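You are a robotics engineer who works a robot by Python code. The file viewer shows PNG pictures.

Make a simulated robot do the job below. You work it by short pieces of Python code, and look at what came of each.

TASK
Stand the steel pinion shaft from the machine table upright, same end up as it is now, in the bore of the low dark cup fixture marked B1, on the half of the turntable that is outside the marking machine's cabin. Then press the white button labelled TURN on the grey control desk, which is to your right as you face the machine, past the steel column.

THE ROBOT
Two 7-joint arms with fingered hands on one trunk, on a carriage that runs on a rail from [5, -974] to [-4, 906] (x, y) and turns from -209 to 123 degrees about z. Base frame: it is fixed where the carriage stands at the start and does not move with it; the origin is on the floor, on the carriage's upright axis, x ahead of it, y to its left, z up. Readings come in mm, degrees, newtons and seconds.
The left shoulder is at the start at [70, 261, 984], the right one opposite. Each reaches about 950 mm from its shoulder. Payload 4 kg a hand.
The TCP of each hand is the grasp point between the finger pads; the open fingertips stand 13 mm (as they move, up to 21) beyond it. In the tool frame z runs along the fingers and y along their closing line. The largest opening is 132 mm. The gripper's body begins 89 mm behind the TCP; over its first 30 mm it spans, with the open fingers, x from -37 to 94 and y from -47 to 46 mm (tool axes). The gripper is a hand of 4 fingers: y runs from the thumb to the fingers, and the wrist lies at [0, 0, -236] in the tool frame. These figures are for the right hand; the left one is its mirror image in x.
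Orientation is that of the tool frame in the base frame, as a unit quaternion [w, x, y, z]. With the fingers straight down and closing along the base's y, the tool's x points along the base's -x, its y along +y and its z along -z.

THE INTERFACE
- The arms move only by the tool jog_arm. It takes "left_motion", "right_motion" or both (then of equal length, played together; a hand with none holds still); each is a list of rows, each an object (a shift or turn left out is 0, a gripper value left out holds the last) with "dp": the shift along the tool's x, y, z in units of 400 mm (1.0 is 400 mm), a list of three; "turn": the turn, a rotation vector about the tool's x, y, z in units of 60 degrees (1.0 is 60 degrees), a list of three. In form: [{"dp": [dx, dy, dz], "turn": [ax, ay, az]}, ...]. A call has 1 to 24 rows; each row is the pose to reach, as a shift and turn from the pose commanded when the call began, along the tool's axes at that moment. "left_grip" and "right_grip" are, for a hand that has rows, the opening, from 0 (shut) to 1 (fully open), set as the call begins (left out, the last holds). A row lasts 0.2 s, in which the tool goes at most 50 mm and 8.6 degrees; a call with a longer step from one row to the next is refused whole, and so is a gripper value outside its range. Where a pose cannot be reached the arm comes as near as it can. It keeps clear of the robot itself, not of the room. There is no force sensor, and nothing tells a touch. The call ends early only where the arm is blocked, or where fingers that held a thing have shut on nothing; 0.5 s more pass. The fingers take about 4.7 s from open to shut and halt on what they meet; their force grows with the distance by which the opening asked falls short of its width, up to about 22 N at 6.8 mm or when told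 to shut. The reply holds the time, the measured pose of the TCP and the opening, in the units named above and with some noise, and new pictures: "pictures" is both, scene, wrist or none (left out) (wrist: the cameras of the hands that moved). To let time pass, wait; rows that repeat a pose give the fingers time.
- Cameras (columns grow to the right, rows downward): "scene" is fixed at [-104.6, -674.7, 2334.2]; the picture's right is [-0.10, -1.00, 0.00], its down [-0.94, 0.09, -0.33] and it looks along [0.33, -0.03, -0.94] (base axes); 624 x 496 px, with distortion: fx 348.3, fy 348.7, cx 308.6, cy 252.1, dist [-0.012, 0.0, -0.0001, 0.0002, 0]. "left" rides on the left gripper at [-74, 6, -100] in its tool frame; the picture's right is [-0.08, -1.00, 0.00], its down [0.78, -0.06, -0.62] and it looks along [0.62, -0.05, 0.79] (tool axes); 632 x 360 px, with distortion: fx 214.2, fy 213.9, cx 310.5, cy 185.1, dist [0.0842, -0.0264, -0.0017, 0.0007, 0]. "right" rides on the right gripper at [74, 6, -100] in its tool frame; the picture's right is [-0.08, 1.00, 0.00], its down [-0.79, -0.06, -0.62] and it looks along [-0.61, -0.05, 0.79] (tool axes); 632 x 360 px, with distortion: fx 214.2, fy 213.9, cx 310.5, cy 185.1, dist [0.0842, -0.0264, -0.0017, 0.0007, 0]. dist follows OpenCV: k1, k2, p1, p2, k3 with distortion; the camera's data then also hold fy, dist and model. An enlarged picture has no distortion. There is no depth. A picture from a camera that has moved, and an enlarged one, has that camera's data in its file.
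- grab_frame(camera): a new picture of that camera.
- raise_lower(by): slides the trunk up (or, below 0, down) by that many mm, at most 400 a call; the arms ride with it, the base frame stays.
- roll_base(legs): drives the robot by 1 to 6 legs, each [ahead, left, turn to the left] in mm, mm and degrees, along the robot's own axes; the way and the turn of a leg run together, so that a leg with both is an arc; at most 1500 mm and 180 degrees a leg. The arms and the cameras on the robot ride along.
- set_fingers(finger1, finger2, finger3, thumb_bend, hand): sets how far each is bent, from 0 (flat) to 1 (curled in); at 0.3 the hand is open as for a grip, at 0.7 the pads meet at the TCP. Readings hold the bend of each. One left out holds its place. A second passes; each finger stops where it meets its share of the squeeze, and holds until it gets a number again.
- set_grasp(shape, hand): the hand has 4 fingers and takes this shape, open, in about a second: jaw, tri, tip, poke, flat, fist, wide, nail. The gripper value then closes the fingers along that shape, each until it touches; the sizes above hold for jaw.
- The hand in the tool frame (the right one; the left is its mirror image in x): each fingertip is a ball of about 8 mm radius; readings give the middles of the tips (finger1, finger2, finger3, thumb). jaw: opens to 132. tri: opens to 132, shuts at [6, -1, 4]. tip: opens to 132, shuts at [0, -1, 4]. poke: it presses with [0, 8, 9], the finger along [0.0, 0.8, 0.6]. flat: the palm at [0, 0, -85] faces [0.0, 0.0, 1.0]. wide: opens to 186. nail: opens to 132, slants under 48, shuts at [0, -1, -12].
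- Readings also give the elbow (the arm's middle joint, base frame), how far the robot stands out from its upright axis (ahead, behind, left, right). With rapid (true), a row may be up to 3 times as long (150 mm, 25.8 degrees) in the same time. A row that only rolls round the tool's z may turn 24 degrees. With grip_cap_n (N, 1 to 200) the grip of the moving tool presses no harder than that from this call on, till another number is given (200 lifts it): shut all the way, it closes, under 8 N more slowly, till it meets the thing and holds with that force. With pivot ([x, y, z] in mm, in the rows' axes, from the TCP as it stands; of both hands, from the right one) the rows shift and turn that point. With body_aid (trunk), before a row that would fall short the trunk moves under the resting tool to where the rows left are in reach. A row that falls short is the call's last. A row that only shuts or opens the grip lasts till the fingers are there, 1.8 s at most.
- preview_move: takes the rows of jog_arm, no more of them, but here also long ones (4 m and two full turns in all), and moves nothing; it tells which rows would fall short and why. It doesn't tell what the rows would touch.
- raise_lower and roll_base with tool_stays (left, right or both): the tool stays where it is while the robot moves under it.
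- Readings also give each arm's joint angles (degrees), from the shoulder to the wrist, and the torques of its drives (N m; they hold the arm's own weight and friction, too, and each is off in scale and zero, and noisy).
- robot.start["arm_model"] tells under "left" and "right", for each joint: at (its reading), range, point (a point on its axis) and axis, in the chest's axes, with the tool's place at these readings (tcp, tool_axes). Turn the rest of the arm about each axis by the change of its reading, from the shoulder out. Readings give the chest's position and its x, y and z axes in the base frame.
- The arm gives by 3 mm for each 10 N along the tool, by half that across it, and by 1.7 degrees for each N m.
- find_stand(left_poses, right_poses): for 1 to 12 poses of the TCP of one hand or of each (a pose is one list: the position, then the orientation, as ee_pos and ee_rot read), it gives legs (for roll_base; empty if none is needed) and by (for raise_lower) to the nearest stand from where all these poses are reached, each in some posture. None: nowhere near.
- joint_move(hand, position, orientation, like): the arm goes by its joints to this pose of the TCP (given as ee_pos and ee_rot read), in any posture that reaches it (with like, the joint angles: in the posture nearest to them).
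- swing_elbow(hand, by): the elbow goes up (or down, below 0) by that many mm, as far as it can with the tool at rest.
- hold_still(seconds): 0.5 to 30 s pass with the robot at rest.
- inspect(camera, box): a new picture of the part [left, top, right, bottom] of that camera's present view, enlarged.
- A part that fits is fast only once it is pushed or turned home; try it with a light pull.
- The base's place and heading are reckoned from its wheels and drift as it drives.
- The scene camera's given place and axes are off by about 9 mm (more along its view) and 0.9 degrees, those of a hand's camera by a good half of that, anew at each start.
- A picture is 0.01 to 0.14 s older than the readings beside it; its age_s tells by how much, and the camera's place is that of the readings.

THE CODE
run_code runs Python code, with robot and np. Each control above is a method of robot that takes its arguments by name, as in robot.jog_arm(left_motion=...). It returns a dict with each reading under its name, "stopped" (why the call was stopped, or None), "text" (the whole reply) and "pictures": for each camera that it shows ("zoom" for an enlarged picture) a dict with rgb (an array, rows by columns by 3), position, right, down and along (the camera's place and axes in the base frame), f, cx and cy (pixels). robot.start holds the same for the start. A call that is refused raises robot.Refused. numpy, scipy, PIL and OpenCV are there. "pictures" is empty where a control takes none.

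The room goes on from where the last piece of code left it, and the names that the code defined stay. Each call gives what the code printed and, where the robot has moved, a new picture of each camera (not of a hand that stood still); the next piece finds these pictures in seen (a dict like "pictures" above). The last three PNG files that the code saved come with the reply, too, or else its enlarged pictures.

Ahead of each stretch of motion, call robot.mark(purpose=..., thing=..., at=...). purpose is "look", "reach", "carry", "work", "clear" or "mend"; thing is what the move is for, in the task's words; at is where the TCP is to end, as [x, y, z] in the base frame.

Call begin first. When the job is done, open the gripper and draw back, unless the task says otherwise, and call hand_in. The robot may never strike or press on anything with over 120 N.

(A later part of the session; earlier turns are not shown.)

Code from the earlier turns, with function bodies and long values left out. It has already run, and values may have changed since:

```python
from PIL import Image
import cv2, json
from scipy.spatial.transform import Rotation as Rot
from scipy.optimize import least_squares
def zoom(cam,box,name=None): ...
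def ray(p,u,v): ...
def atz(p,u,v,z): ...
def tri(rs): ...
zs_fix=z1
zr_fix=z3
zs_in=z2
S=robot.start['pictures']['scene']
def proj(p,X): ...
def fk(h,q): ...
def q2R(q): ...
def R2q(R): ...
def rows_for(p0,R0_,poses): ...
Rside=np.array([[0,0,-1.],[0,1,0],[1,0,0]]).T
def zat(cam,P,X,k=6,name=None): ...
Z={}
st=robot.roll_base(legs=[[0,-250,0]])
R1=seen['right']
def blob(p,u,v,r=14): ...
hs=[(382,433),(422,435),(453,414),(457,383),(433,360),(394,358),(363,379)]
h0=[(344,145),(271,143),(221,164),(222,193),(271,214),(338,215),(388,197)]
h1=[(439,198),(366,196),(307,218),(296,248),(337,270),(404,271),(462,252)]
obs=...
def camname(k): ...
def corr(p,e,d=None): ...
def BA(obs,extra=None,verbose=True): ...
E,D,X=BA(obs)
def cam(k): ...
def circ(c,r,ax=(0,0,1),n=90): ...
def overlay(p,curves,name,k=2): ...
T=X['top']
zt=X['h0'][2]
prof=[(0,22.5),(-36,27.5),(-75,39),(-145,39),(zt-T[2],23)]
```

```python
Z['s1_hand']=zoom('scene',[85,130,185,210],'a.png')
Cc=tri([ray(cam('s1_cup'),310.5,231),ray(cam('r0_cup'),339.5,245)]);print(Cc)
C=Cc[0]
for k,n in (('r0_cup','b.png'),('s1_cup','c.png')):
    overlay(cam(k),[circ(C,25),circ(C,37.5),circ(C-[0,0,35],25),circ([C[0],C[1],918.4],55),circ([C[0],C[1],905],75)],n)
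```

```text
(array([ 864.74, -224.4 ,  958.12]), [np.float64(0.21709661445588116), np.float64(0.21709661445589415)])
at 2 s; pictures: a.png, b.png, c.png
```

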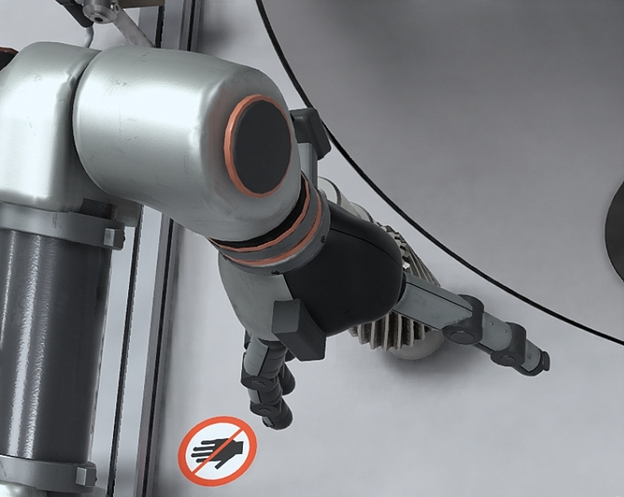

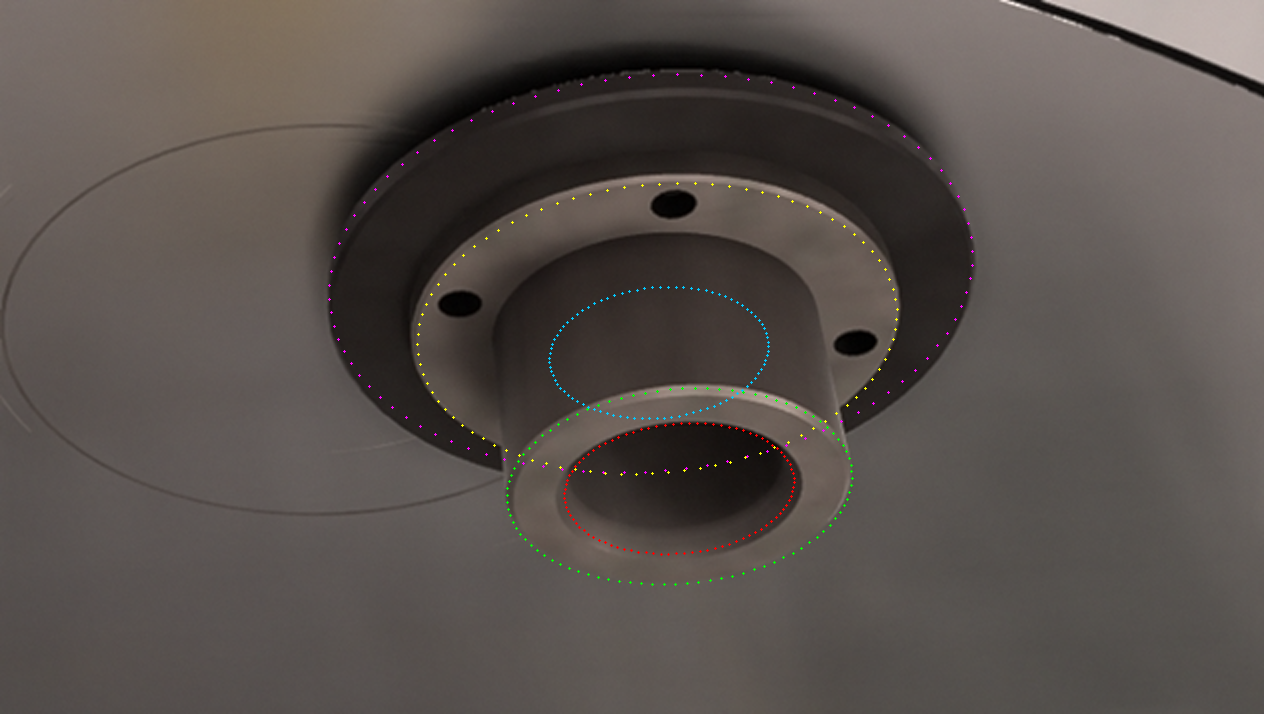

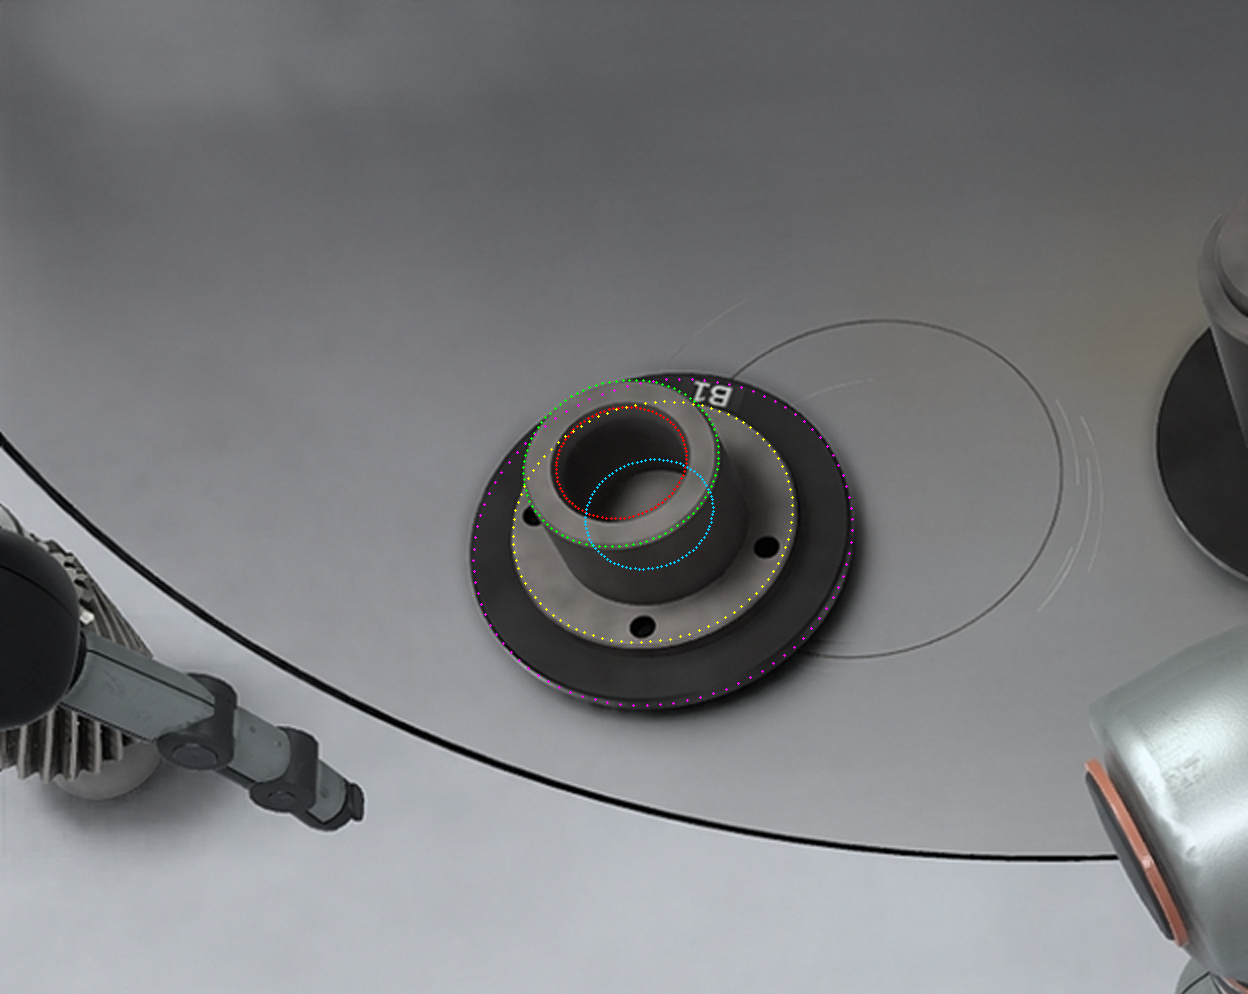

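```python
from scipy.spatial.transform import Slerp
def Rh(yaw,pitch): return Rot.from_euler('z',yaw,degrees=True).as_matrix()@Rot.from_euler('y',pitch,degrees=True).as_matrix()@Rside
def ease(n):
    t=np.arange(1,n+1)/n;return t*t*(3-2*t)
def line(p0,Ra,p1,Rb,n):
    sl=Slerp([0,1],Rot.from_matrix([Ra,Rb]));return [(np.array(p0)+(np.array(p1)-p0)*s,sl(min(s,1)).as_matrix()) for s in ease(n)]
cmd={h:(np.array(st[h+'_ee_pos']),q2R(st[h+'_ee_rot'])) for h in ('left','right')}
def show(r,h):
    print('stopped',r['stopped'],'t',r['time'])
    for k in ('ee_pos','ee_rot','width','bend','fingertips','joint angles','joint torques','elbow'): print(k,r[h+'_'+k])
    print('chest',r['chest position'],'err',np.array(r[h+'_ee_pos'])-cmd[h][0],np.degrees(Rot.from_matrix(q2R(r[h+'_ee_rot'])@cmd[h][1].T).as_rotvec()))
def go(h,poses,grip=None,**kw):
    global st
    a={h+'_motion':rows_for(*cmd[h],poses)}
    if grip is not None:a[h+'_grip']=grip
    st=robot.jog_arm(**a,**kw);cmd[h]=(np.array(poses[-1][0],float),poses[-1][1]);show(st,h);return st
print('box',[tri([ray(cam('s0_rod'),*u0),(lambda o,d:(o+[0,251,0],d))(*ray(cam('s1_hand'),*u1))])[0]-[591.7,123.4,1180.7] for u0,u1 in (((160,306),(300,361)),((195,305),(324,359)),((125,276),(271,332)))])
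Rg=Rh(0,12)
pre=np.array([788,-2,970])-110*Rg[:,2];print(pre)
poses=line(*cmd['left'],pre,Rg,15)
print(robot.preview_move(left_motion=rows_for(*cmd['left'],poses))['text'])
```

```text
box [array([-60.99,  -3.13, 119.47]), array([-51.73,  -8.04, 103.61]), array([-49.26,   7.71, 130.88])]
[680.4   -2.   992.87]
every row is in reach
left fingertips at the last pose, as now bent (base frame): [[690.0, 74.0, 1014.0], [685.0, 74.0, 991.0], [681.0, 74.0, 969.0], [684.0, -76.0, 992.0]]
at 2 s; pictures: scene
```

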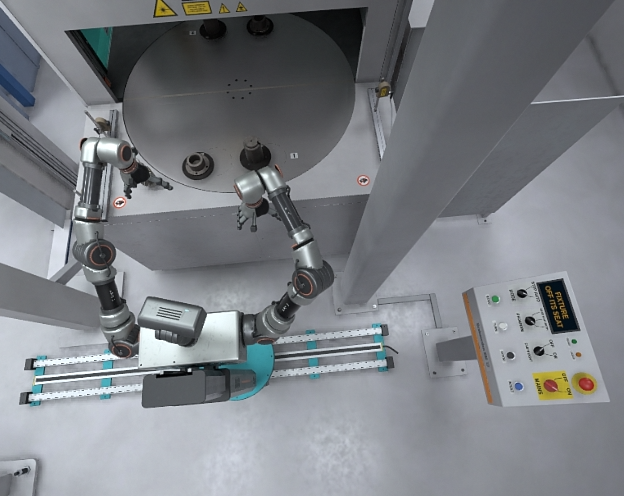

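```python
robot.mark(purpose='reach',thing='steel pinion shaft',at=pre.tolist())
go('left',poses,grip=0.76)
```

```text
stopped None t 5.7
ee_pos [679.1, -1.1, 991.7]
ee_rot [0.629, -0.002, 0.777, 0.0]
width 99.1
bend [0.4, 0.4, 0.4, 0.4]
fingertips [[-22.8, 58.3, 5.1], [-0.4, 58.3, 5.5], [23.4, 57.6, 6.1], [-1.0, -59.9, 3.9]]
joint angles [132.9, 46.6, -122.3, 119.4, -147.3, 60.5, 7.1]
joint torques [22.34, -3.07, 12.82, -4.05, -1.24, 0.18, -0.26]
elbow [285.3, 267.1, 1159.3]
chest [1.0, -248.4, 983.8] err [-1.3   0.9  -1.17] [-0.14  0.02  0.18]
at 6 s; pictures: scene, left
```

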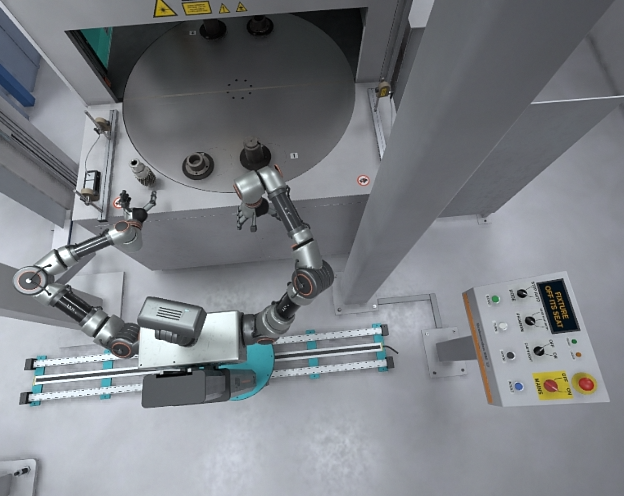

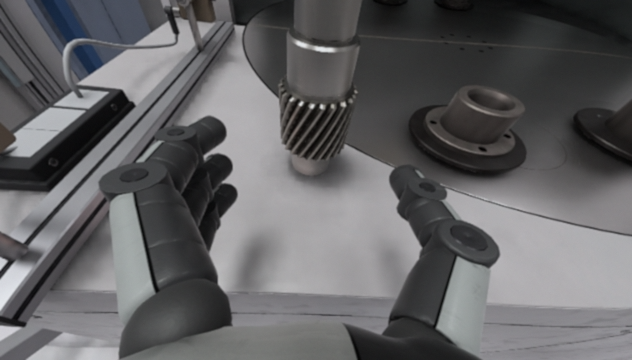

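```python
L2=seen['left'];st2=st
Z['l2_cup']=zoom('left',[390,80,560,177],'a.png')
Z['l2_c']=zoom('left',[415,15,520,75],'b.png')
Z['l2_sh']=zoom('left',[160,0,480,182],'c.png')
Z['s2_sh']=zoom('scene',[90,145,194,228])
Z['s2_sh2']=zoom('scene',[105,140,185,204])
Z['l2_f']=zoom('left',[100,105,290,213])
Z['l2_t']=zoom('left',[360,155,465,215])
Z['r2_sh']=zoom('right',[510,200,632,300])
```

```text
at 6 s; pictures: a.png, b.png, c.png
```

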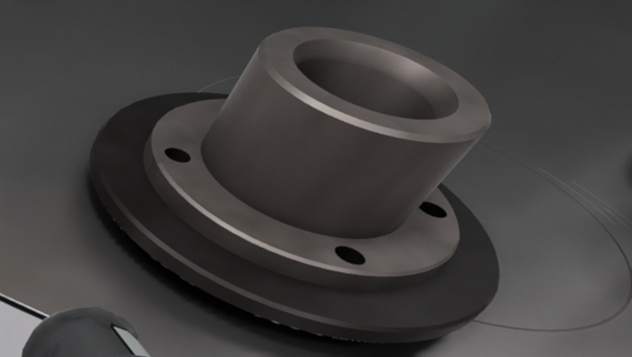

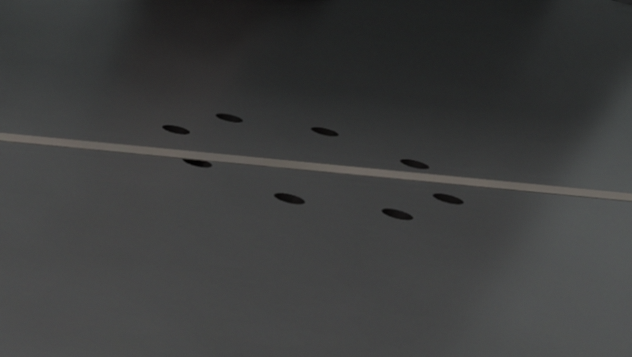

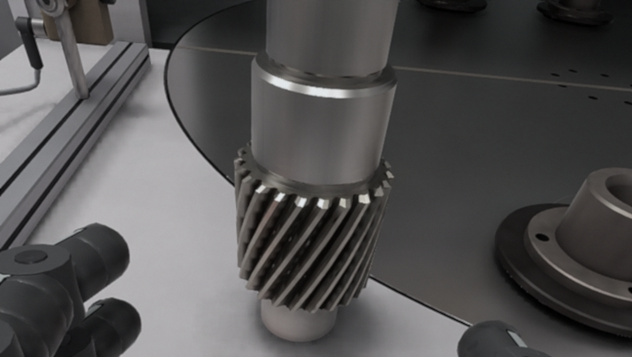

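```python
def tips(r,h): return np.array(r[h+'_ee_pos'])+np.array(r[h+'_fingertips'])@q2R(r[h+'_ee_rot']).T
def ball(p,c,r=8): return circ(c,r,c-p['position'],40)
for k,n in (('l2_f','a.png'),('l2_t','b.png'),('s2_sh','c.png')):
    overlay(cam(k),[ball(cam(k),t) for t in tips(st2,'left')],n)
```

```text
at 6 s; pictures: a.png, b.png, c.png
```

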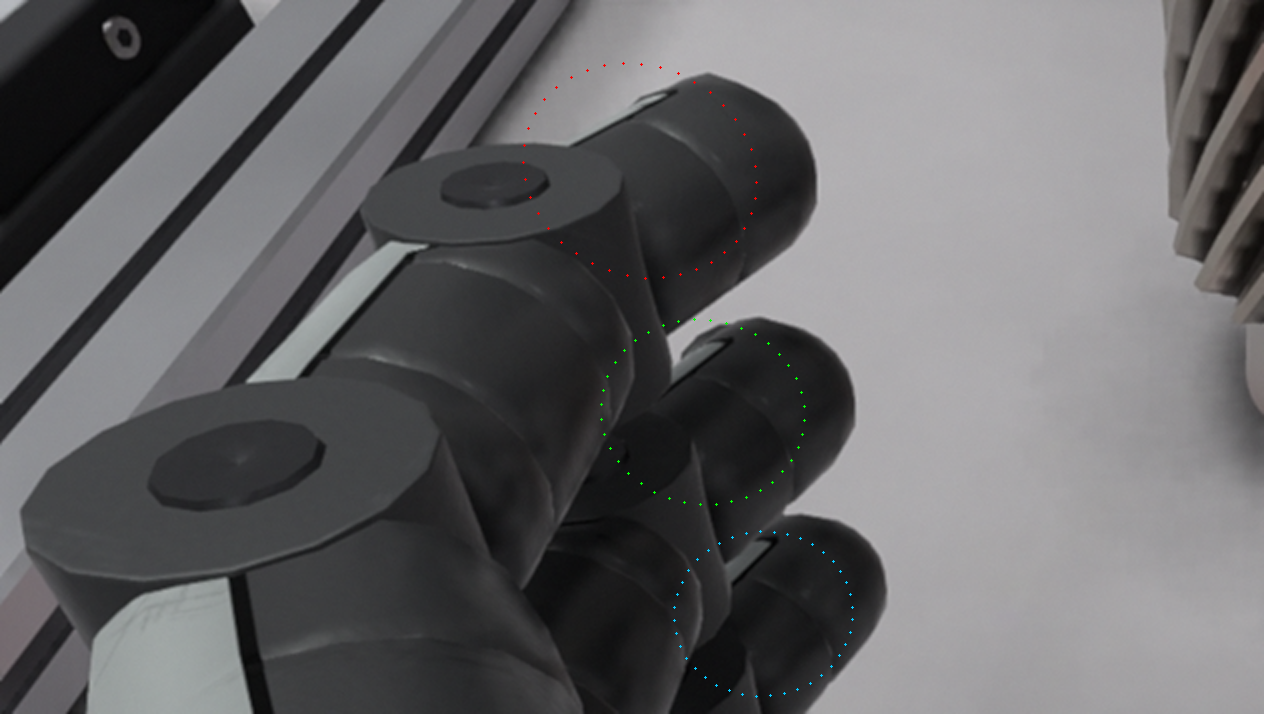

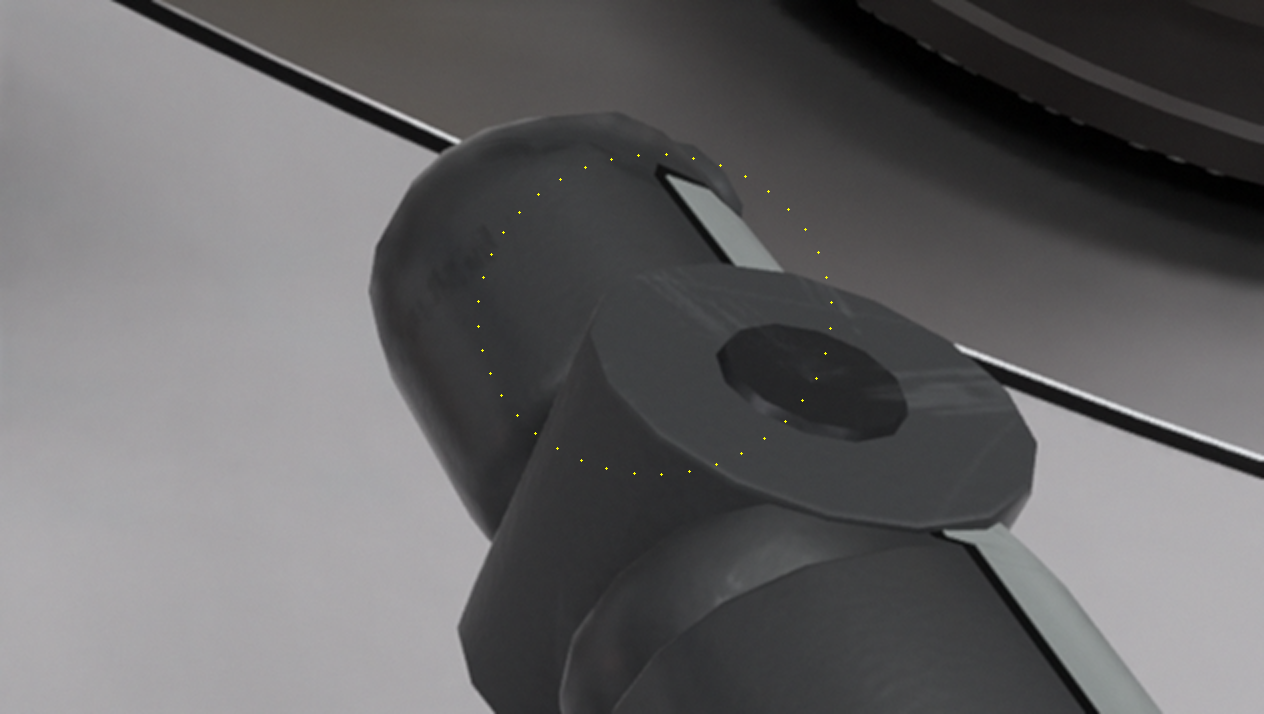

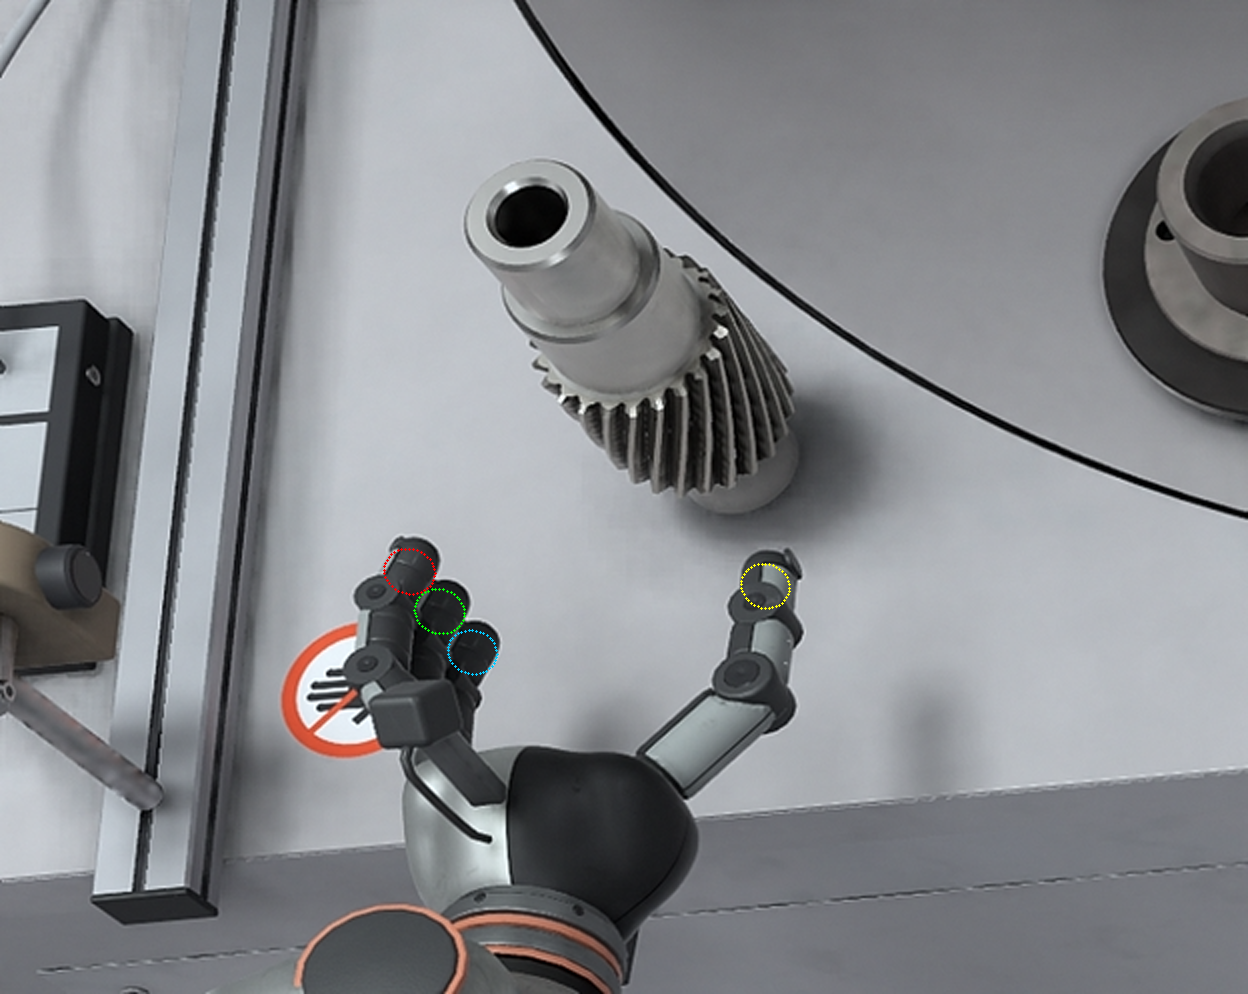

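```python
hl=[(290,199),(397,214),(448,199),(414,164),(325,132),(229,118),(176,130)]
obs2=obs+[('h%d'%i,'l2_c',blob(Z['l2_c'],*hl[i],19),1.) for i in range(7)]
obs2+=[('c2','l2_cup',blob(Z['l2_cup'],350,256,18),.7),('c3','l2_cup',blob(Z['l2_cup'],177.5,155,15),.7),('c3','r0_cup',(427.5,171),.7),
 ('C','s1_cup',(310.5,231),.7),('C','r0_cup',(339.5,246),1),('C','l2_cup',(376,80.5),1.5)]
# pictures taken from one pose share one pose error: express them in one view
def conv(k,k2,uv):
    p,q=Z[k],Z[k2];return ((uv[0]-p['cx'])/p['f']*q['f']+q['cx'],(uv[1]-p['cy'])/p['f']*q['f']+q['cy'])
main={'r0':'r0_c','r1':'r1_c','l2':'l2_c'}
for m,k in main.items():
    ks=[a for a in Z if a.startswith(m)]
    print(m,np.std([Z[a]['position'] for a in ks],0),np.degrees(np.std([Z[a]['along'] for a in ks],0)))
    for f_ in ('position','right','down','along'):
        v=np.mean([Z[a][f_] for a in ks],0)
        for a in ks: Z[a][f_]=v
def merge(obs): return [(n,main[k[:2]],conv(k,main[k[:2]],uv),s*Z[main[k[:2]]]['f']/Z[k]['f']) if k[:2] in main else (n,k,uv,s) for n,k,uv,s in obs]
tp=tips(st2,'left')
def extra(E,D,X,C_):
    r=[];cl=lambda k:corr(Z[k],E['left'],D['l2_c'])
    for i,uv in enumerate([(352,90),(378.5,205),(400,298)]): r.append((proj(cl('l2_f'),tp[i])[0]-uv)/7)
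    r.append((proj(cl('l2_t'),tp[3])[0]-(272.5,136))/11)
    cs_=corr(Z['s2_sh'],E['scene'])
    for i,uv in enumerate([(207,280.5),(223,301),(237.5,321.5),(385,286)]): r.append((proj(cs_,tp[i])[0]-uv)/2)
    for ul,ur in (((251,100),(391,110)),((266,20),(394,28)),((261,312),(336,320))):
        o,d1=ray(cl('l2_sh'),*ul);d2=ray(cl('l2_sh'),*ur)[1]
        az=(np.arctan2(d1[1],d1[0])+np.arctan2(d2[1],d2[0]))/2;v=X['top']-o
        r.append(np.array([(v[1]*np.cos(az)-v[0]*np.sin(az))/.5]))
    return r
E,D,X=BA(merge(obs2),extra)
print(D)
def cam(k): return corr(Z[k],E[camname(k)],D.get(main.get(k[:2],k)))
T=X['top'];zt=X['h0'][2]
prof=[(-1.5,22.3),(-39.5,27),(-76,35),(-133,35),(zt-T[2]+1,22.3)]
for k,n in (('r1_sh','a.png'),('s2_sh2','b.png'),('l2_sh','c.png')):
    overlay(cam(k),[circ(T+[0,0,h],r) for h,r in prof],n)
```

```text
r0 [0. 0. 0.] [0. 0. 0.]
r1 [0. 0. 0.] [0. 0. 0.]
l2 [0. 0. 0.] [0. 0. 0.]
cost 13.302393086185589 {'scene': array([-3.85, -1.09,  8.81, -0.21, -0.47, -0.35]), 'right': array([-0.91, -2.77, -5.59, -0.15,  0.17,  0.37]), 'left': array([ 0.14,  1.77, -9.31,  0.15, -0.15, -0.02])}
A [ 881.73 -494.95 1030.12] [2.71 1.76 1.89]
C [ 857.03 -224.15  961.91] [1.7  1.14 1.41]
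c1 [ 842.24 -268.25  921.02] [1.8  1.22 1.47]
c2 [ 811.03 -220.48  921.01] [1.55 1.08 1.44]
c3 [ 865.77 -177.55  920.62] [1.77 1.09 1.5 ]
h0 [1254.73 -394.64  897.35] [3.96 2.2  2.42]
h1 [1247.47 -441.8   897.44] [3.97 2.3  2.39]
h2 [1275.7  -479.96  897.39] [4.2  2.45 2.42]
h3 [1322.75 -486.95  897.32] [4.49 2.55 2.46]
h4 [1360.97 -458.62  897.29] [4.67 2.55 2.47]
h5 [1368.16 -411.53  897.26] [4.64 2.46 2.46]
h6 [1339.82 -373.24  897.32] [4.42 2.33 2.43]
rod [ 653.37  201.31 1112.77] [1.15 1.74 2.63]
top [ 787.84   -5.05 1072.07] [1.73 0.71 1.65]
[]
{'l0_rod': array([-0.,  0.,  0.,  0.,  0.,  0.]), 'l2_c': array([-0.25, -0.  ,  0.16,  0.01, -0.01,  0.01]), 'r0_c': array([-0.19, -0.  , -0.17,  0.01,  0.  , -0.03]), 'r1_c': array([-0.03, -0.03,  0.21,  0.01, -0.02,  0.02])}
at 6 s; pictures: a.png, b.png, c.png
```

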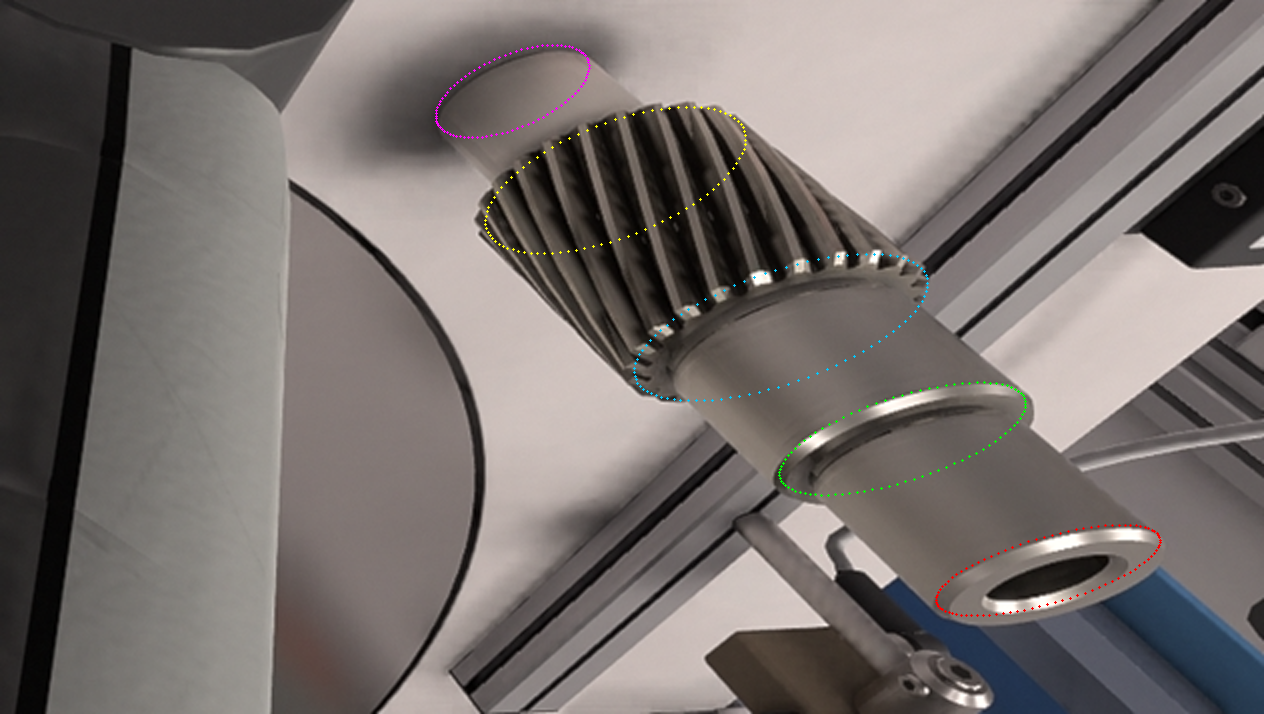

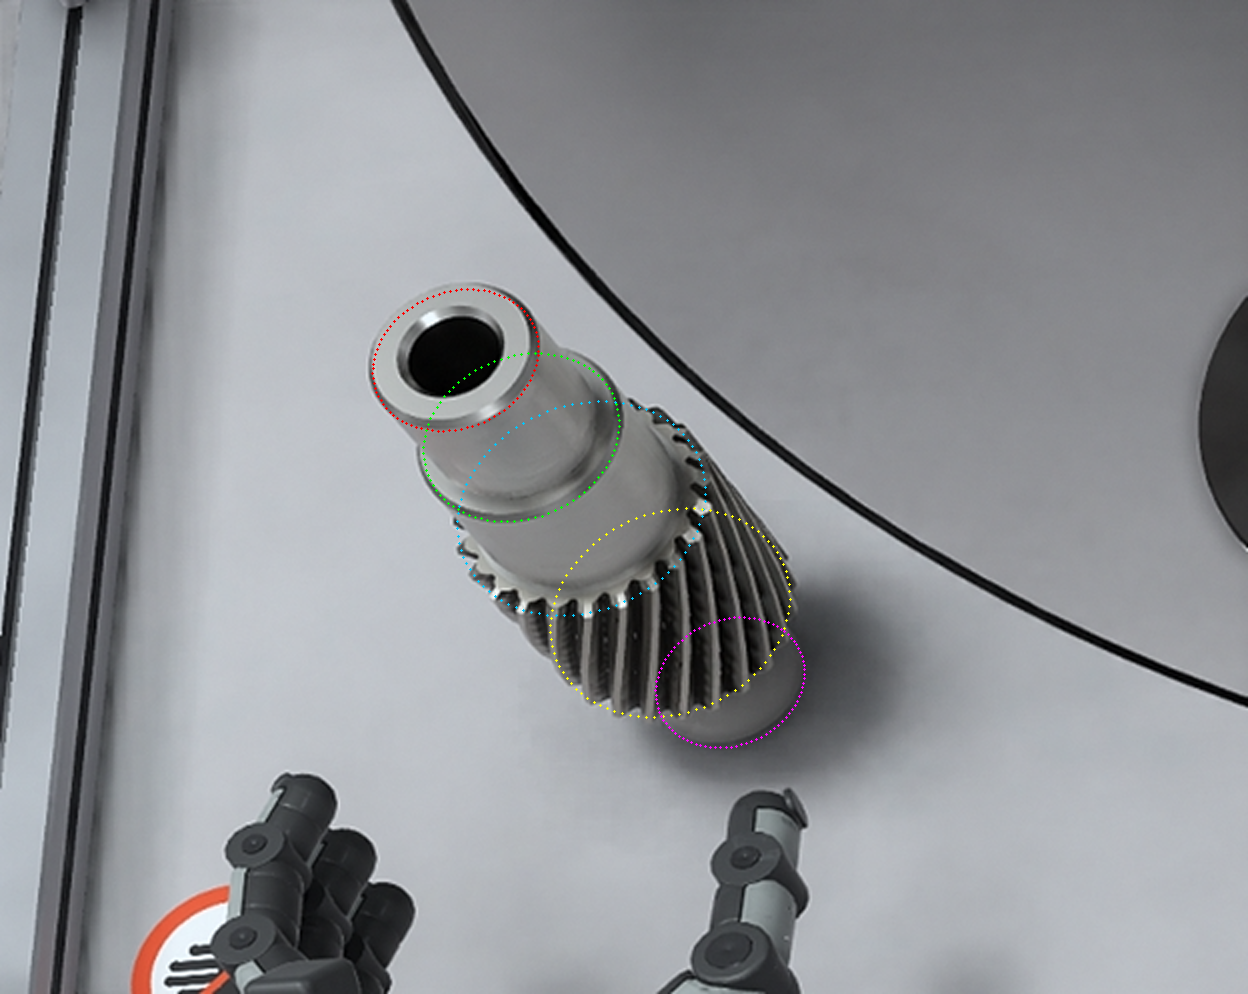

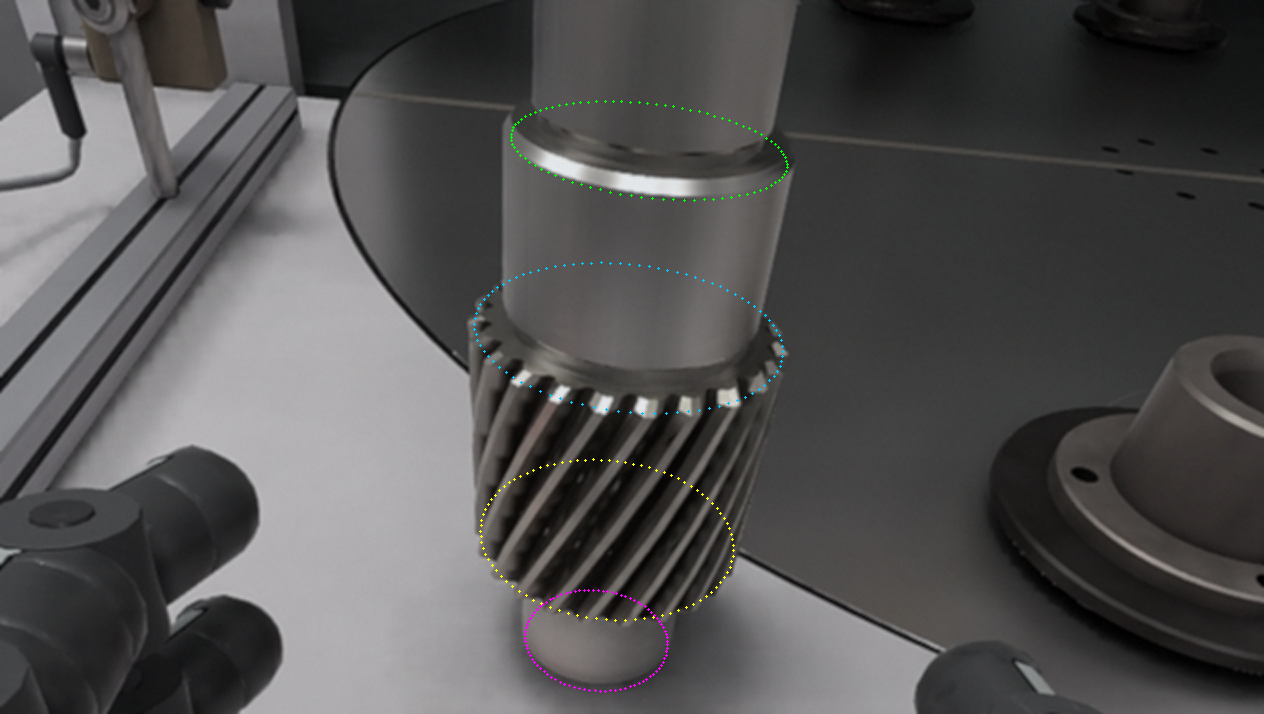

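```python
G=np.array([787,-5,970.])
robot.mark(purpose='reach',thing='steel pinion shaft',at=G.tolist())
go('left',line(*cmd['left'],G,Rg,6))
st3=st
Z['l3']=robot.grab_frame(camera='left')['pictures']['left']
Z['s3_sh']=zoom('scene',[105,140,185,204],'a.png')
Z['r3_sh']=zoom('right',[510,200,632,300],'b.png')
```

```text
stopped None t 7.3
ee_pos [786.9, -3.5, 969.3]
ee_rot [0.629, -0.003, 0.778, 0.001]
width 99.1
bend [0.4, 0.4, 0.4, 0.4]
fingertips [[-22.8, 58.3, 5.1], [-0.4, 58.3, 5.5], [23.4, 57.6, 6.1], [-1.0, -59.9, 3.9]]
joint angles [123.8, 37.6, -122.8, 98.2, -150.1, 48.9, 7.0]
joint torques [27.1, -1.38, 12.56, -3.51, -1.24, 0.22, -0.16]
elbow [338.3, 221.8, 1144.1]
chest [1.1, -248.3, 984.0] err [-0.1  1.5 -0.7] [-0.13  0.09  0.34]
at 7 s; pictures: scene, left, a.png, b.png
```

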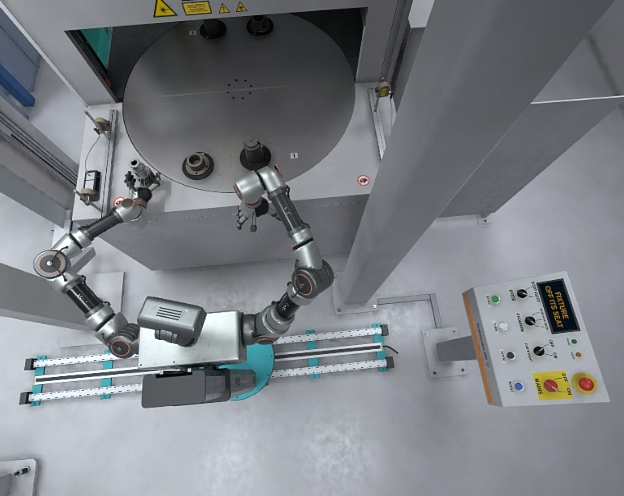

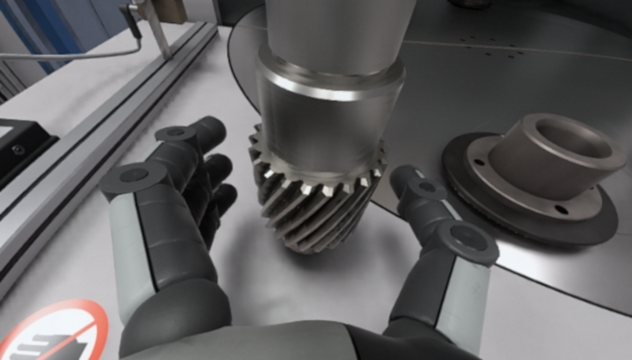

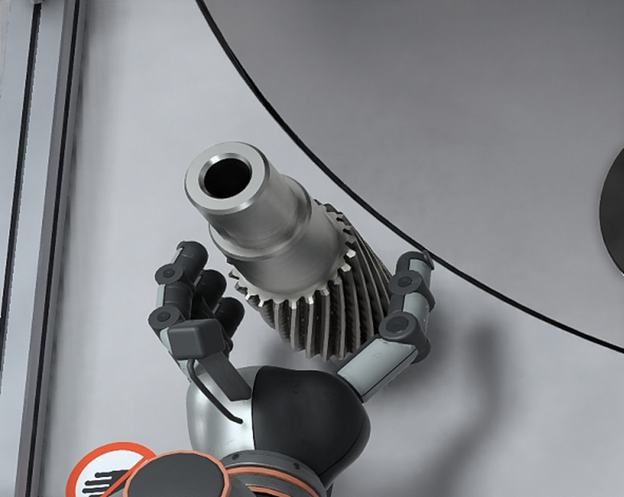

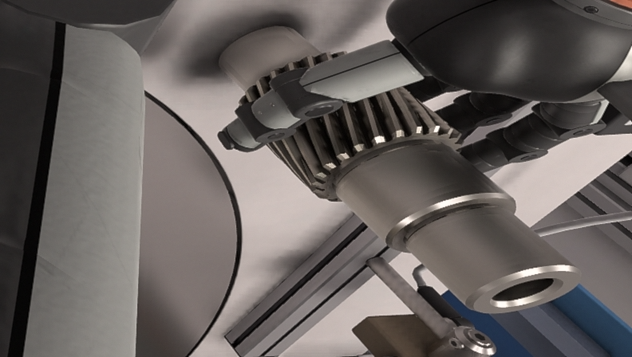

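```python
Z['l3_cup']=zoom('left',[430,105,632,250],'a.png')
Z['l3_c']=zoom('left',[435,18,540,78],'b.png')
Z['l3_sh']=zoom('left',[85,0,545,262])
go('left',[cmd['left']],grip=0.0)
Z['s4_sh']=zoom('scene',[105,140,185,204],'c.png')
Z['l4_sh']=zoom('left',[85,0,545,262]);st4=st
```

```text
stopped None t 9.8
ee_pos [786.9, -3.3, 969.4]
ee_rot [0.629, -0.002, 0.777, 0.0]
width 64.7
bend [0.52, 0.51, 0.51, 0.5]
fingertips [[-23.4, 38.0, 5.7], [-0.1, 39.0, 5.0], [23.0, 38.4, 4.3], [-0.4, -44.1, 4.1]]
joint angles [123.8, 37.7, -122.8, 98.2, -150.2, 48.9, 7.0]
joint torques [26.82, -2.41, 13.01, -3.22, -1.04, 0.03, -0.14]
elbow [338.3, 221.8, 1144.1]
chest [1.2, -248.2, 984.0] err [-0.1  1.7 -0.6] [-0.14  0.02  0.18]
at 10 s; pictures: scene, left, a.png, b.png, c.png
```

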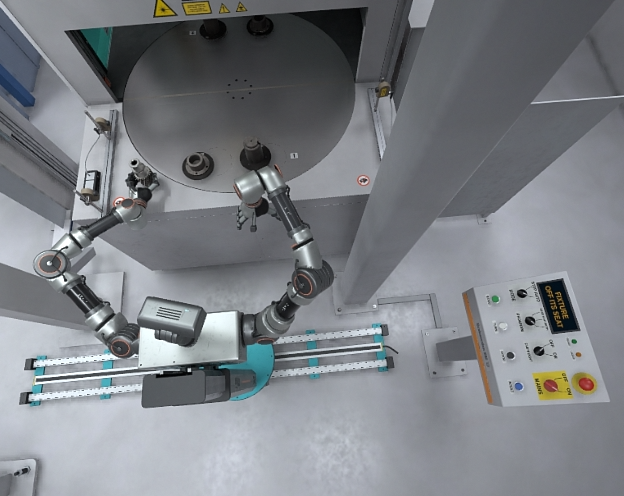

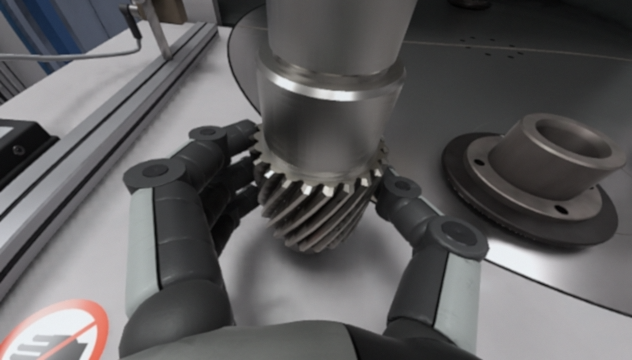

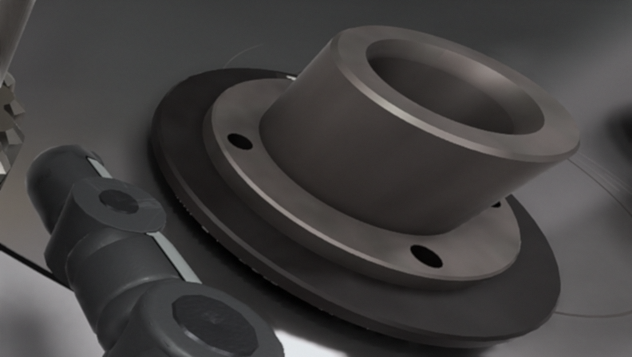

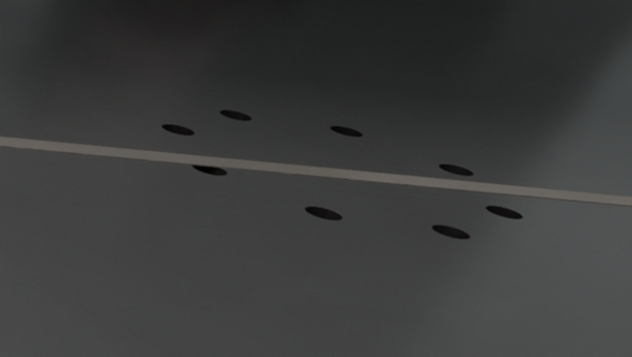

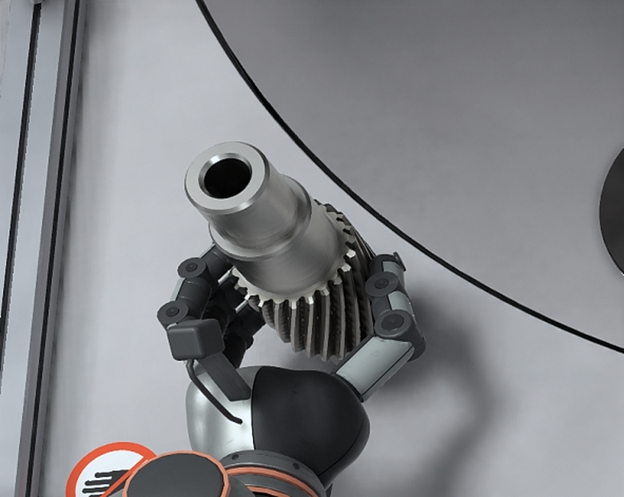

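```python
robot.mark(purpose='carry',thing='steel pinion shaft',at=(G+[0,0,22]).tolist())
go('left',line(*cmd['left'],G+[0,0,22],Rg,4));st5=st
Z['s5_sh']=zoom('scene',[105,140,185,204],'a.png')
Z['r5_sh']=zoom('right',[510,200,632,300],'b.png')
Z['l5_sh']=zoom('left',[85,0,545,262])
Image.fromarray(np.vstack([Z['l4_sh']['rgb'],Z['l5_sh']['rgb']])).save('c.png')
```

```text
stopped None t 11.7
ee_pos [787.2, -1.9, 990.4]
ee_rot [0.627, -0.002, 0.779, 0.002]
width 62.2
bend [0.56, 0.51, 0.51, 0.5]
fingertips [[-22.9, 32.3, 4.9], [-0.1, 39.0, 5.0], [23.0, 38.4, 4.3], [0.6, -42.6, 3.3]]
joint angles [126.4, 37.8, -122.6, 97.4, -146.1, 48.0, 3.5]
joint torques [42.62, -1.19, 26.32, -7.69, -5.2, 0.25, -0.03]
elbow [332.2, 219.4, 1153.5]
chest [2.6, -247.3, 984.3] err [ 0.2  3.1 -1.6] [0.03 0.34 0.32]
at 12 s; pictures: scene, left, a.png, b.png, c.png
```

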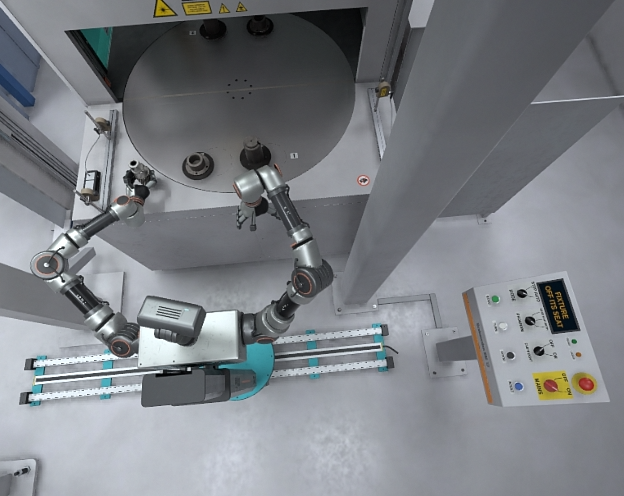

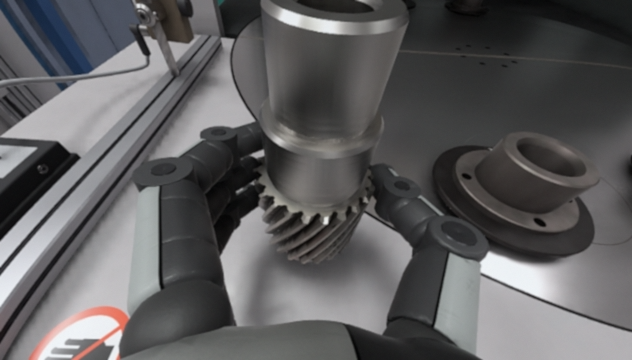

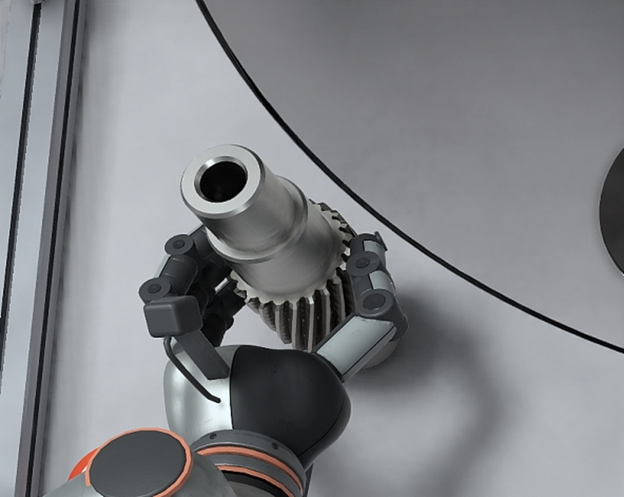

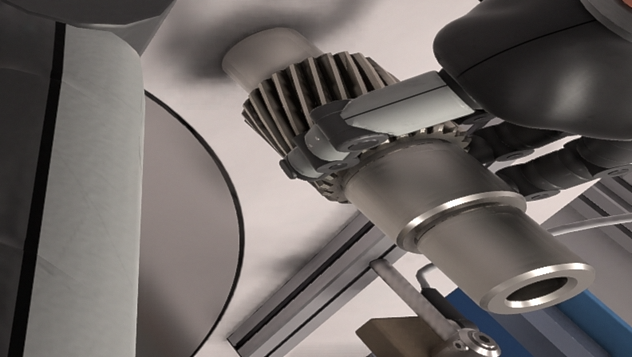

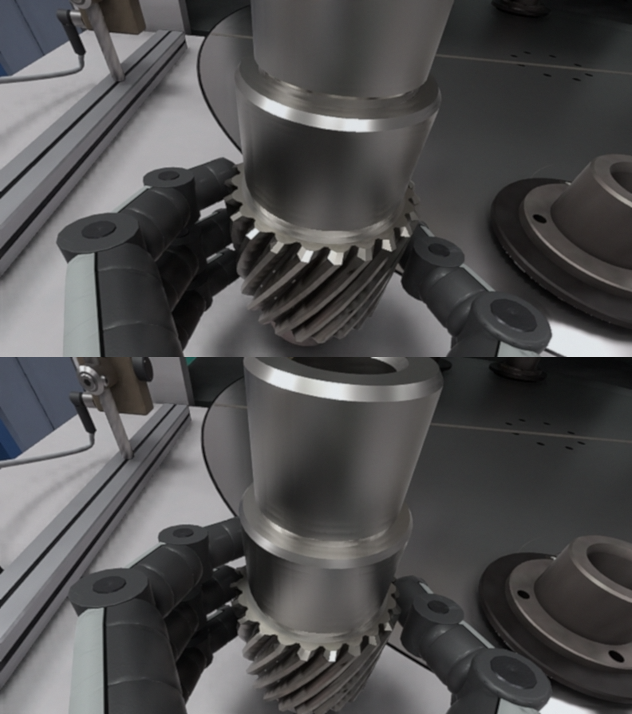

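```python
def Jac(h,q):
    p,R,pts,axs=fk(h,q);return np.vstack([np.cross(axs,(p-pts)/1000).T,axs.T])
J=Jac('left',st5['left_joint angles'])
dt=np.array(st5['left_joint torques'])-(np.array(st4['left_joint torques'])+st3['left_joint torques'])/2
print(dt,J[2],dt/J[2])
print(np.linalg.lstsq(J[:3].T,dt,rcond=None)[0],np.linalg.lstsq(J.T,dt,rcond=None)[0])
print('top now',tri([ray(cam('s5_sh'),222,181),ray(cam('r5_sh'),537,288)]),T)
print(Z['r5_sh']['position']-Z['r1_sh']['position'],np.degrees(Z['r5_sh']['along']-Z['r1_sh']['along']))
prof=[(-2,23),(-39.5,28),(-76,36),(-134,36),(-171.5,23)]
for k,n in (('r5_sh','a.png'),('s5_sh','b.png'),('l5_sh','c.png')):
    overlay(cam(k),[circ(T+[0,0,h],r) for h,r in prof],n)
V=np.pi*(23**2*37.5+28**2*37+33**2*60+23**2*39-11**2*173);print('steel mass',V*7.85e-6)
```

```text
[15.66  0.71 13.54 -4.33 -4.06  0.12  0.12] [ 0.71  0.01  0.45 -0.25 -0.16  0.01 -0.  ] [   21.93    77.85    30.25    17.62    24.75     8.57 -2723.78]
[-3.5  -1.37 24.  ] [-5.04 -1.5  18.8  -1.5  -3.2  -0.15]
top now (array([ 787.21,   -1.51, 1069.76]), [np.float64(0.5384071171212739), np.float64(0.5384071171213308)]) [ 787.84   -5.05 1072.07]
[ 3.7  1.5 -0.5] [-0.13 -0.06 -0.09]
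steel mass 2.808538200675981
at 12 s; pictures: a.png, b.png, c.png
```

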